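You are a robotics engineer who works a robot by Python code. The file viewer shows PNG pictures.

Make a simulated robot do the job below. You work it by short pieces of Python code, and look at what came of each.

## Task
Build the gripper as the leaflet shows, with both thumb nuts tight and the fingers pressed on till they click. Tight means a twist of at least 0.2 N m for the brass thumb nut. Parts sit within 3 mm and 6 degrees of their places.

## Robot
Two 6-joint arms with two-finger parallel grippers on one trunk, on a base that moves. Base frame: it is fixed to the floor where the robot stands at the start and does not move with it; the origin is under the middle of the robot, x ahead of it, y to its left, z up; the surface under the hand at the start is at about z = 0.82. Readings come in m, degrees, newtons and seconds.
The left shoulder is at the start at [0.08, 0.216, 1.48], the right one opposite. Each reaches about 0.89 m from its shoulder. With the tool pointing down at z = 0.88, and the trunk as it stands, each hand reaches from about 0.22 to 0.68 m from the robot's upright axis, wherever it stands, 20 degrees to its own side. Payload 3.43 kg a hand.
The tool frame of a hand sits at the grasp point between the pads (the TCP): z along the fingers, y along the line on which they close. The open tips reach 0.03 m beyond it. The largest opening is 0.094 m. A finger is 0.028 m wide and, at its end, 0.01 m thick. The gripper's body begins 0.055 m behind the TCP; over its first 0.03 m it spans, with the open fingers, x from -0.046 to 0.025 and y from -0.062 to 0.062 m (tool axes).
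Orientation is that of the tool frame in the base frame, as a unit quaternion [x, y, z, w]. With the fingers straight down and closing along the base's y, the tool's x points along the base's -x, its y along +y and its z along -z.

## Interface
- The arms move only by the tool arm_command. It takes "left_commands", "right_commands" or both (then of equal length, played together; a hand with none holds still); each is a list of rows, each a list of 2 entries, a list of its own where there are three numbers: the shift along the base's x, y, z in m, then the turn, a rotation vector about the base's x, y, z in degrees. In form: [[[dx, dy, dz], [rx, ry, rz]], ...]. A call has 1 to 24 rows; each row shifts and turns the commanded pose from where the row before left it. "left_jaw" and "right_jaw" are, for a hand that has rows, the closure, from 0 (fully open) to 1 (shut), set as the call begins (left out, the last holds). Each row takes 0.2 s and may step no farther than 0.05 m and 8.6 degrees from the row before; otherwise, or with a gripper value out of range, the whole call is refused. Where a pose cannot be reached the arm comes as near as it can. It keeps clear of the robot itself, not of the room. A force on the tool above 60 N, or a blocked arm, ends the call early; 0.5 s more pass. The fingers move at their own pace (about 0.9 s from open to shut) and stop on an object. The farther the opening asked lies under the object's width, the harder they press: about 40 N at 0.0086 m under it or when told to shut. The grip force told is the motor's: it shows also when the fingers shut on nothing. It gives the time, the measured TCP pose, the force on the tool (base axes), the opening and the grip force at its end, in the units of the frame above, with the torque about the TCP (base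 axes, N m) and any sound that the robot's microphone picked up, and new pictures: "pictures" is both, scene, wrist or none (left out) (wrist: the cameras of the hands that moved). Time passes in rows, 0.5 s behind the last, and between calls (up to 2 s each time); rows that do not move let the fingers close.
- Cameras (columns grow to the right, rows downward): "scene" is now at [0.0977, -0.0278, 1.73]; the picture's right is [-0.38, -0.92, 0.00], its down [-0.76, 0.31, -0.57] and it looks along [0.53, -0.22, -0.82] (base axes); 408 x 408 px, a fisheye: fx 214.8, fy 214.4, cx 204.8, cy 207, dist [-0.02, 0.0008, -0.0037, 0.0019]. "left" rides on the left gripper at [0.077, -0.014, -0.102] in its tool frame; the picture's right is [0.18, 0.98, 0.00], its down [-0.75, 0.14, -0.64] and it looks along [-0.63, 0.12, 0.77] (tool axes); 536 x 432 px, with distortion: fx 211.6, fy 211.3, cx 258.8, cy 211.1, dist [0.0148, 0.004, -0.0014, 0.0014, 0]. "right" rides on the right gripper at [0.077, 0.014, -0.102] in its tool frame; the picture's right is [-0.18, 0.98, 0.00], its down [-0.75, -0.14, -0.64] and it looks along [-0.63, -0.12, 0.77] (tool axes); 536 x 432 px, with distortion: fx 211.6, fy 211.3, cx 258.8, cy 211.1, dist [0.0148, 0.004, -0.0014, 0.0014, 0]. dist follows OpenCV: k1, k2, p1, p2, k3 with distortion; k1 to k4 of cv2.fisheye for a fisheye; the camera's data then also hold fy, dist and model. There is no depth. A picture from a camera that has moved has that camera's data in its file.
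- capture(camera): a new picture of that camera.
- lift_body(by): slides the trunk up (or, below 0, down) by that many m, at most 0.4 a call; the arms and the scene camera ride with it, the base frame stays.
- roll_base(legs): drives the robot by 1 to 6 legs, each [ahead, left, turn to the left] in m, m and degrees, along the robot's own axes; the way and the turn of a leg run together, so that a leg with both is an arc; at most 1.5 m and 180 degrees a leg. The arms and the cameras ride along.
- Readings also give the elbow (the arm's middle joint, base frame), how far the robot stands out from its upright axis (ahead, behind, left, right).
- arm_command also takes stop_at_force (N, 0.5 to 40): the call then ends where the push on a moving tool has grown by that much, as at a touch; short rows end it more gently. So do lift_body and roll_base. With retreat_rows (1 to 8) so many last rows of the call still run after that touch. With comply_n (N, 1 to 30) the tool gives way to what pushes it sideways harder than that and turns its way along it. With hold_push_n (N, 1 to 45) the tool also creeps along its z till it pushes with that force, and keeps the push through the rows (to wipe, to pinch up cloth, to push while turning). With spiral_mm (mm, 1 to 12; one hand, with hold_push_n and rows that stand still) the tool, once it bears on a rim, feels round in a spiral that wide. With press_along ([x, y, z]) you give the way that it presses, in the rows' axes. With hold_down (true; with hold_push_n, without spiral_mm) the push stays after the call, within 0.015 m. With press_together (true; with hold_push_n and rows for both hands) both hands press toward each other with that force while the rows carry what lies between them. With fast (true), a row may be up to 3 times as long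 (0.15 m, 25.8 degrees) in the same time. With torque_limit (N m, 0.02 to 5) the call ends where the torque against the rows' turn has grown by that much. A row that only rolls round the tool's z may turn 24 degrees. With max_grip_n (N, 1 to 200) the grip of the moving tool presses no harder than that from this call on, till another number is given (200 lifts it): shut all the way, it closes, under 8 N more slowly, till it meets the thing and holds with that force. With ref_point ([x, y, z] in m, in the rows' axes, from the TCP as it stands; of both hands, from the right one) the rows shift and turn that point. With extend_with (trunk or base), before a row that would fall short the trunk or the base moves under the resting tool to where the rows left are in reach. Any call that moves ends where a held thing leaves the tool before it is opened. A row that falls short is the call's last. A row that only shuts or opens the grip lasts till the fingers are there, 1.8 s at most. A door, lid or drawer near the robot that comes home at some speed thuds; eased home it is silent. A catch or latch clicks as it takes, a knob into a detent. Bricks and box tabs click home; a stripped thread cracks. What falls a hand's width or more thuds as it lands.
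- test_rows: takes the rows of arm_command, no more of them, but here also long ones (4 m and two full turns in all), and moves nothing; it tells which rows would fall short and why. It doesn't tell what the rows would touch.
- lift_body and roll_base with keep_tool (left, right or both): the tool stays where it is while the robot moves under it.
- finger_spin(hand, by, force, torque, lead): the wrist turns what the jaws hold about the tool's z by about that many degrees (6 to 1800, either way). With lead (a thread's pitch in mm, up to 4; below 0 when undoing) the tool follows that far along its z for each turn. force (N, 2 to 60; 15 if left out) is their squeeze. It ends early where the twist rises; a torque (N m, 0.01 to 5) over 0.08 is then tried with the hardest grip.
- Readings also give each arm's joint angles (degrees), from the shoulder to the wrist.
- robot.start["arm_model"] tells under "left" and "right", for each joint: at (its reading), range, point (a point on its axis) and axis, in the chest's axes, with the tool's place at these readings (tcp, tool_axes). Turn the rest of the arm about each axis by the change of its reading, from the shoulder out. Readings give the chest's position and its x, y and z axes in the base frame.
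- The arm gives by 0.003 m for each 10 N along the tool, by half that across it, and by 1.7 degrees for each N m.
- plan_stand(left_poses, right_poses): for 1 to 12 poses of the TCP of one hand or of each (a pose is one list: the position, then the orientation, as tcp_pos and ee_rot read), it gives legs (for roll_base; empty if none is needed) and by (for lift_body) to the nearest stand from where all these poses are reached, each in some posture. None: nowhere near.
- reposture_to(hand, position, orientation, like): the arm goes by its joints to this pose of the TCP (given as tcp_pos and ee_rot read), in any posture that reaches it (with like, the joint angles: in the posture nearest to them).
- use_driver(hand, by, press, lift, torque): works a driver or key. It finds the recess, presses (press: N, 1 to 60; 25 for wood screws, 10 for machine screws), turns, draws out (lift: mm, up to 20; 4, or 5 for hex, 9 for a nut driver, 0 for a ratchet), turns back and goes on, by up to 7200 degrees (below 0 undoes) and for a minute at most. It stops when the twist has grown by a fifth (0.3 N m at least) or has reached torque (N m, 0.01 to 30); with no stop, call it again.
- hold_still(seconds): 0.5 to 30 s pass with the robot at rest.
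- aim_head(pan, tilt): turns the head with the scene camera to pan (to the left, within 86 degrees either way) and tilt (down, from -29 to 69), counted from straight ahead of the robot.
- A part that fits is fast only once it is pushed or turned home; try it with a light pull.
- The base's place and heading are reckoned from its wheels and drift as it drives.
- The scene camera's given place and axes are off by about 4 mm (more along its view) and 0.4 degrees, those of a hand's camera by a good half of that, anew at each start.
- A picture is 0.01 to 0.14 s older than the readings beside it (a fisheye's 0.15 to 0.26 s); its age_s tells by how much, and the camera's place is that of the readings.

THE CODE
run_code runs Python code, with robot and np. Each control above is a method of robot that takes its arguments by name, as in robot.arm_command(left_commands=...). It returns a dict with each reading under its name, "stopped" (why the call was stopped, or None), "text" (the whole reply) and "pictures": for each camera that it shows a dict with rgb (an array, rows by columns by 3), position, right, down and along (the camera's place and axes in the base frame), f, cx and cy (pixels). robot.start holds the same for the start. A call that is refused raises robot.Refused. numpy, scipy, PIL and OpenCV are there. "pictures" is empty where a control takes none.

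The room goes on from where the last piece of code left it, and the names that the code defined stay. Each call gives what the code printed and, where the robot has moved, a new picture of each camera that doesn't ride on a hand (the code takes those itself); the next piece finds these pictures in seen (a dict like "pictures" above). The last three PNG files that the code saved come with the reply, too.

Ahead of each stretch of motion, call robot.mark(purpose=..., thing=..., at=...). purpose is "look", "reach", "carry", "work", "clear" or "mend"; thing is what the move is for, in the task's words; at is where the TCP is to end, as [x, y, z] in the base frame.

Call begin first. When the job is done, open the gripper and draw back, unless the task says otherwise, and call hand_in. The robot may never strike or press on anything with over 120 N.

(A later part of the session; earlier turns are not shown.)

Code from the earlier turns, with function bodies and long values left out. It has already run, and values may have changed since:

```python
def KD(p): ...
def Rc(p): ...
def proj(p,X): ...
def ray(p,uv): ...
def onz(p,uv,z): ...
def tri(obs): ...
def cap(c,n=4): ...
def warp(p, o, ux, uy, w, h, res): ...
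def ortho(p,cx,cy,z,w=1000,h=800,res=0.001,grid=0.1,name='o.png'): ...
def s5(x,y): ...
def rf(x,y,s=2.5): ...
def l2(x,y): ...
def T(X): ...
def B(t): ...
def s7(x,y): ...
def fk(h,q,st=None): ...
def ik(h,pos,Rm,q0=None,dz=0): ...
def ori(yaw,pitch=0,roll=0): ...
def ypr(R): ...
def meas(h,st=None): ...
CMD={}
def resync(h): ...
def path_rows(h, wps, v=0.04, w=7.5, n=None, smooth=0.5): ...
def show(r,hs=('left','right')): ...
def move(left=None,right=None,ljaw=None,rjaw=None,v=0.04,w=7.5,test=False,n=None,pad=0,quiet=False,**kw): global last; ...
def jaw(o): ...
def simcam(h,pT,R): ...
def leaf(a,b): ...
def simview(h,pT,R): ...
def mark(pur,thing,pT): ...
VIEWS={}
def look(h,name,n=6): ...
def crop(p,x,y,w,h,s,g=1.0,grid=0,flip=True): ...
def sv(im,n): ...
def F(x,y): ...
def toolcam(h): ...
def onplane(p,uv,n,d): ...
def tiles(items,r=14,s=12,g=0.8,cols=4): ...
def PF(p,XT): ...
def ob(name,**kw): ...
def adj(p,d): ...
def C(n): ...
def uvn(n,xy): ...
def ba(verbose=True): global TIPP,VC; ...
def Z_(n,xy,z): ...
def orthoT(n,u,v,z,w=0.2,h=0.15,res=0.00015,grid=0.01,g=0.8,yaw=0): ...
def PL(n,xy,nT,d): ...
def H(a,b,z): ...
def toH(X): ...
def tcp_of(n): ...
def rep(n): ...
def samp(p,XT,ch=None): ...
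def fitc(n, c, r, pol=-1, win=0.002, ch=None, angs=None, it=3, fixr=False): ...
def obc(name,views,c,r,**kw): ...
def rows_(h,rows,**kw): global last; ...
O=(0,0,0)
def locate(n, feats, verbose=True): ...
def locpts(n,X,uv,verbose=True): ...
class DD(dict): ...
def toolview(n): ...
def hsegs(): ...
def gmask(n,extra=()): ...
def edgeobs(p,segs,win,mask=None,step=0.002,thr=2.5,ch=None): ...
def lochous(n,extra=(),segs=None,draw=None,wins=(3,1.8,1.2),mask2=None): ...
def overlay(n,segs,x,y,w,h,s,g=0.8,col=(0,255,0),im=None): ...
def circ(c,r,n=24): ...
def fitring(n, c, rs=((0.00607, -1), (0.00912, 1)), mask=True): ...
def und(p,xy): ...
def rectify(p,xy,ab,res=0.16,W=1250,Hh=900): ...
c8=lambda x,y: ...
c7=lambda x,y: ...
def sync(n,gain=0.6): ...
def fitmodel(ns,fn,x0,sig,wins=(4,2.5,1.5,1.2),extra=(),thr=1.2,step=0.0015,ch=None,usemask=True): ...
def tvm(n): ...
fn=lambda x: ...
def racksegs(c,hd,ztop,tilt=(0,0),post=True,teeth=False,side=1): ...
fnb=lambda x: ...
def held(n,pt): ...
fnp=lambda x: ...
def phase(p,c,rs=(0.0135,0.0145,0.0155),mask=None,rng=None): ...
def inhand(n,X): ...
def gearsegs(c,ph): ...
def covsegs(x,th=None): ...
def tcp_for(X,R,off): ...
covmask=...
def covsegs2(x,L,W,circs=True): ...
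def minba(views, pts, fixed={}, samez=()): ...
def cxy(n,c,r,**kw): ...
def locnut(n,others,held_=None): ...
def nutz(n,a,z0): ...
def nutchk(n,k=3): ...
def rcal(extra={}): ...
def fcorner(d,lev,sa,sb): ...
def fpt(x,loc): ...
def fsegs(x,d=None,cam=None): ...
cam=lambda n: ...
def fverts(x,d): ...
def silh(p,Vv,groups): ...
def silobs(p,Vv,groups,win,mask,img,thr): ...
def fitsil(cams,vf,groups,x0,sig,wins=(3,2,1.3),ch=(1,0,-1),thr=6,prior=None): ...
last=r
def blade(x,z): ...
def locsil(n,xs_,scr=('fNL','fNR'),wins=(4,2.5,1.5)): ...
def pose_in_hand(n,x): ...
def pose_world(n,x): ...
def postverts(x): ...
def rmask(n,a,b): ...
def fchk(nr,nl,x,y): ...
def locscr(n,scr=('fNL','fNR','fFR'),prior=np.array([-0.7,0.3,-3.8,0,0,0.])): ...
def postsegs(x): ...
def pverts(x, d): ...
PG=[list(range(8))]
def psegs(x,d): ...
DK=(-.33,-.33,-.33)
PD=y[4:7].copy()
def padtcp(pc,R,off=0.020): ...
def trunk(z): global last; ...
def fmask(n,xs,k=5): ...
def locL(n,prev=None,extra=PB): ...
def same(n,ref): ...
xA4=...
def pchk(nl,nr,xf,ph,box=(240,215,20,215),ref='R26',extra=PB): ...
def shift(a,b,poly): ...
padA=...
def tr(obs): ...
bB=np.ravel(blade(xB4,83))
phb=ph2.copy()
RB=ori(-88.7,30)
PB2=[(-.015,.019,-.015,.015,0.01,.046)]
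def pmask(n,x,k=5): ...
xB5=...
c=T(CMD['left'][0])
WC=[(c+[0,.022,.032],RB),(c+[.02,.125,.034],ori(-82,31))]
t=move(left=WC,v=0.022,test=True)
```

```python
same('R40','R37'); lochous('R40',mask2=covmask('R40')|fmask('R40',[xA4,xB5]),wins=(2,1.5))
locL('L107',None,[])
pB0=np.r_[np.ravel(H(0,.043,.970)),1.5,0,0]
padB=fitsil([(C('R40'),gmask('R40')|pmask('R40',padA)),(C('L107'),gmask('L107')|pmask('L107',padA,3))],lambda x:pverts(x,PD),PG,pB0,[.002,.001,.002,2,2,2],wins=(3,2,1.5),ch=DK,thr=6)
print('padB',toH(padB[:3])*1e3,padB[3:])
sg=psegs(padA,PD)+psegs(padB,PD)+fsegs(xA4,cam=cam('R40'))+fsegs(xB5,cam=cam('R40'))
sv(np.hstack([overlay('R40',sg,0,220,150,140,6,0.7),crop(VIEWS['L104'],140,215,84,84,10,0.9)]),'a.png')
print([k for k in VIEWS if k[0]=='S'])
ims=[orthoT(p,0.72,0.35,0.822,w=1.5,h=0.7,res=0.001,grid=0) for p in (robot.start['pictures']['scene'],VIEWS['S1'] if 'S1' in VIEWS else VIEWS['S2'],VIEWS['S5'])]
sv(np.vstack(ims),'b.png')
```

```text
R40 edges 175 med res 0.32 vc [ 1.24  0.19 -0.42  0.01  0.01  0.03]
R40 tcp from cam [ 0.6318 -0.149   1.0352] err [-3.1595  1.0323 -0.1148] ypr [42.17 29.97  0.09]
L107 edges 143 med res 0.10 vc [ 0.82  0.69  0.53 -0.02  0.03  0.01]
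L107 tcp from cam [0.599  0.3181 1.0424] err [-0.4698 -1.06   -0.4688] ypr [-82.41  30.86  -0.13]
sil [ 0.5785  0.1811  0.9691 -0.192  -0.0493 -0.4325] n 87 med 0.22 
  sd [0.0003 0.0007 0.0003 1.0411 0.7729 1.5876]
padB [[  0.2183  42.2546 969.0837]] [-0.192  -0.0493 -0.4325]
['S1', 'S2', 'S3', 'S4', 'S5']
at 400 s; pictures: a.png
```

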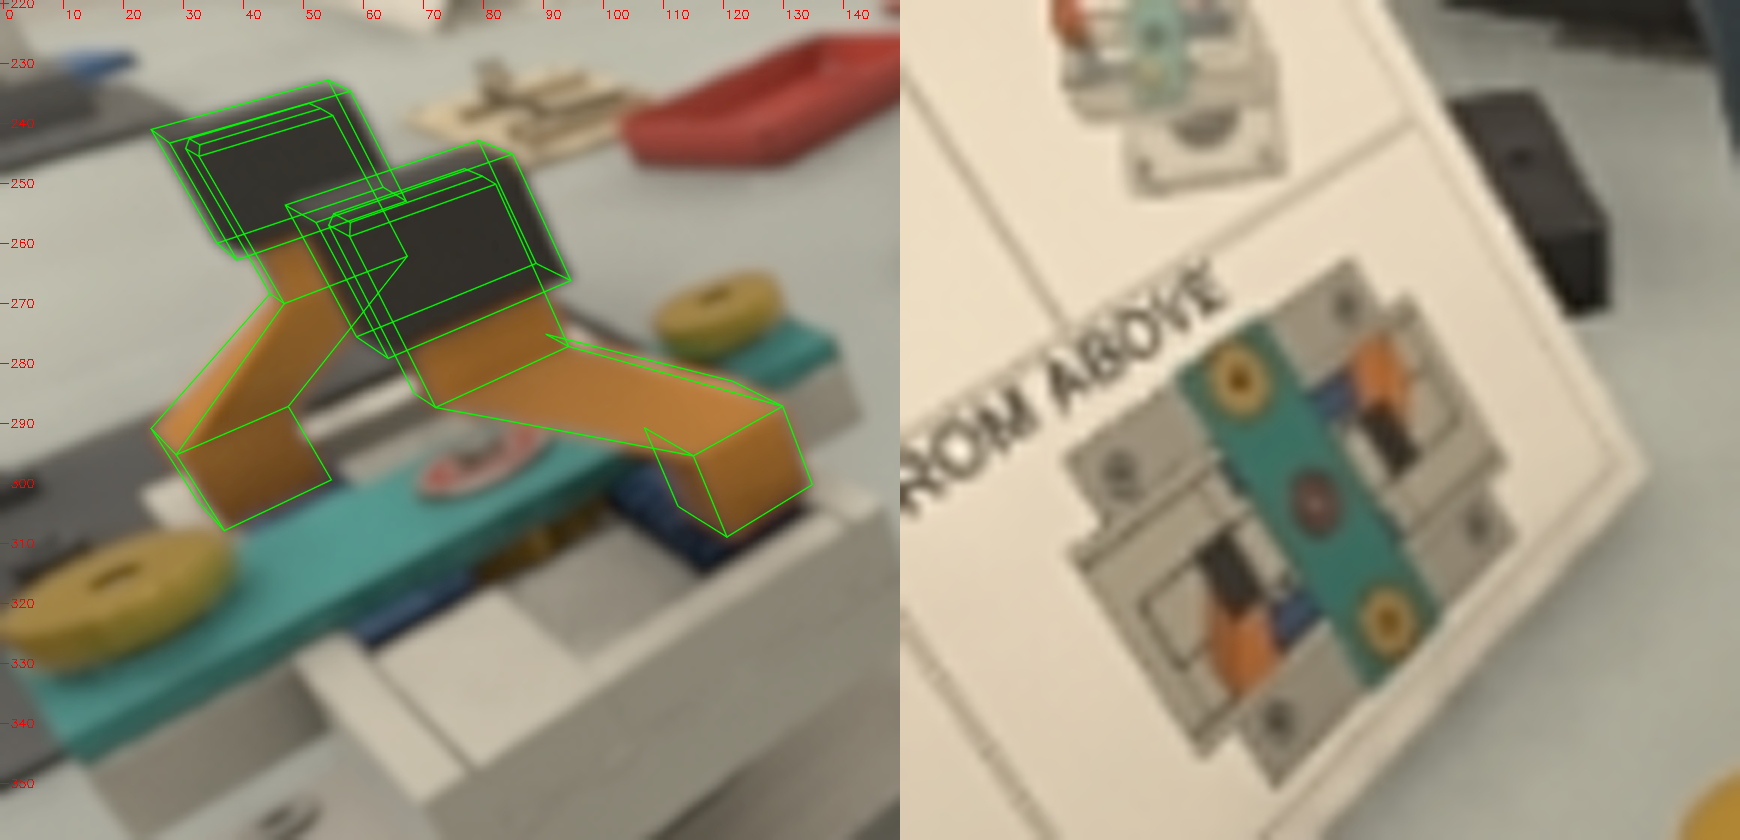

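```python
ims=[orthoT(p,0.72,0.35,0.822,w=1.5,h=0.6,res=0.00125,grid=0) for p in (VIEWS['S1'],VIEWS['S5'])]
sv(np.vstack(ims),'c.png'); print(ims[0].shape); show(last)
```

```text
(480, 1200, 3)
left T [0.5988 0.3172 1.0441] cmd [0.5995 0.3191 1.0429] ypr [-82.43  30.78  -0.11] F [-0.3 -1.5  0.1] M [0.02 0.01 0.05] open 0.05 grip 0.2 q [-12.3, 21.1, 0.0, 106.6, 32.2, -113.6, -55.0]
right T [ 0.6321 -0.1517  1.0363] cmd [ 0.635  -0.15    1.0353] ypr [42.22 30.02  0.12] F [ 1.  -0.9 -0.6] M [-0.02 -0.01  0.04] open 0.0258 grip 0.1 q [38.4, 27.1, 0.0, 95.5, 32.1, -112.5, -63.6]
t 399.6 stopped None chest z 1.3786 {"left joints allow a turn about the tool's z of": [110.0, -220.0]}
at 400 s; pictures: c.png
```

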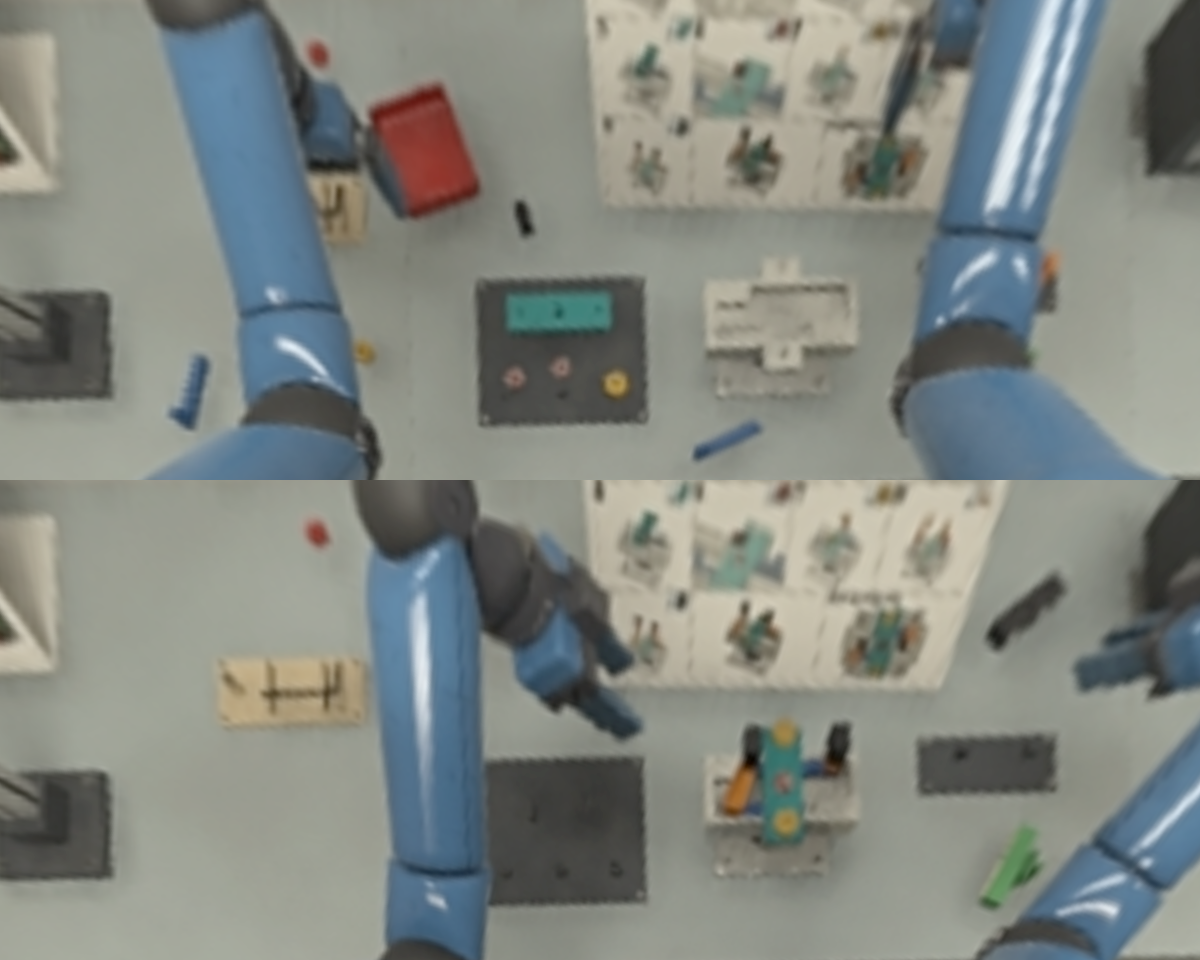

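Request:
hand_in()

```text
Handed in.
```

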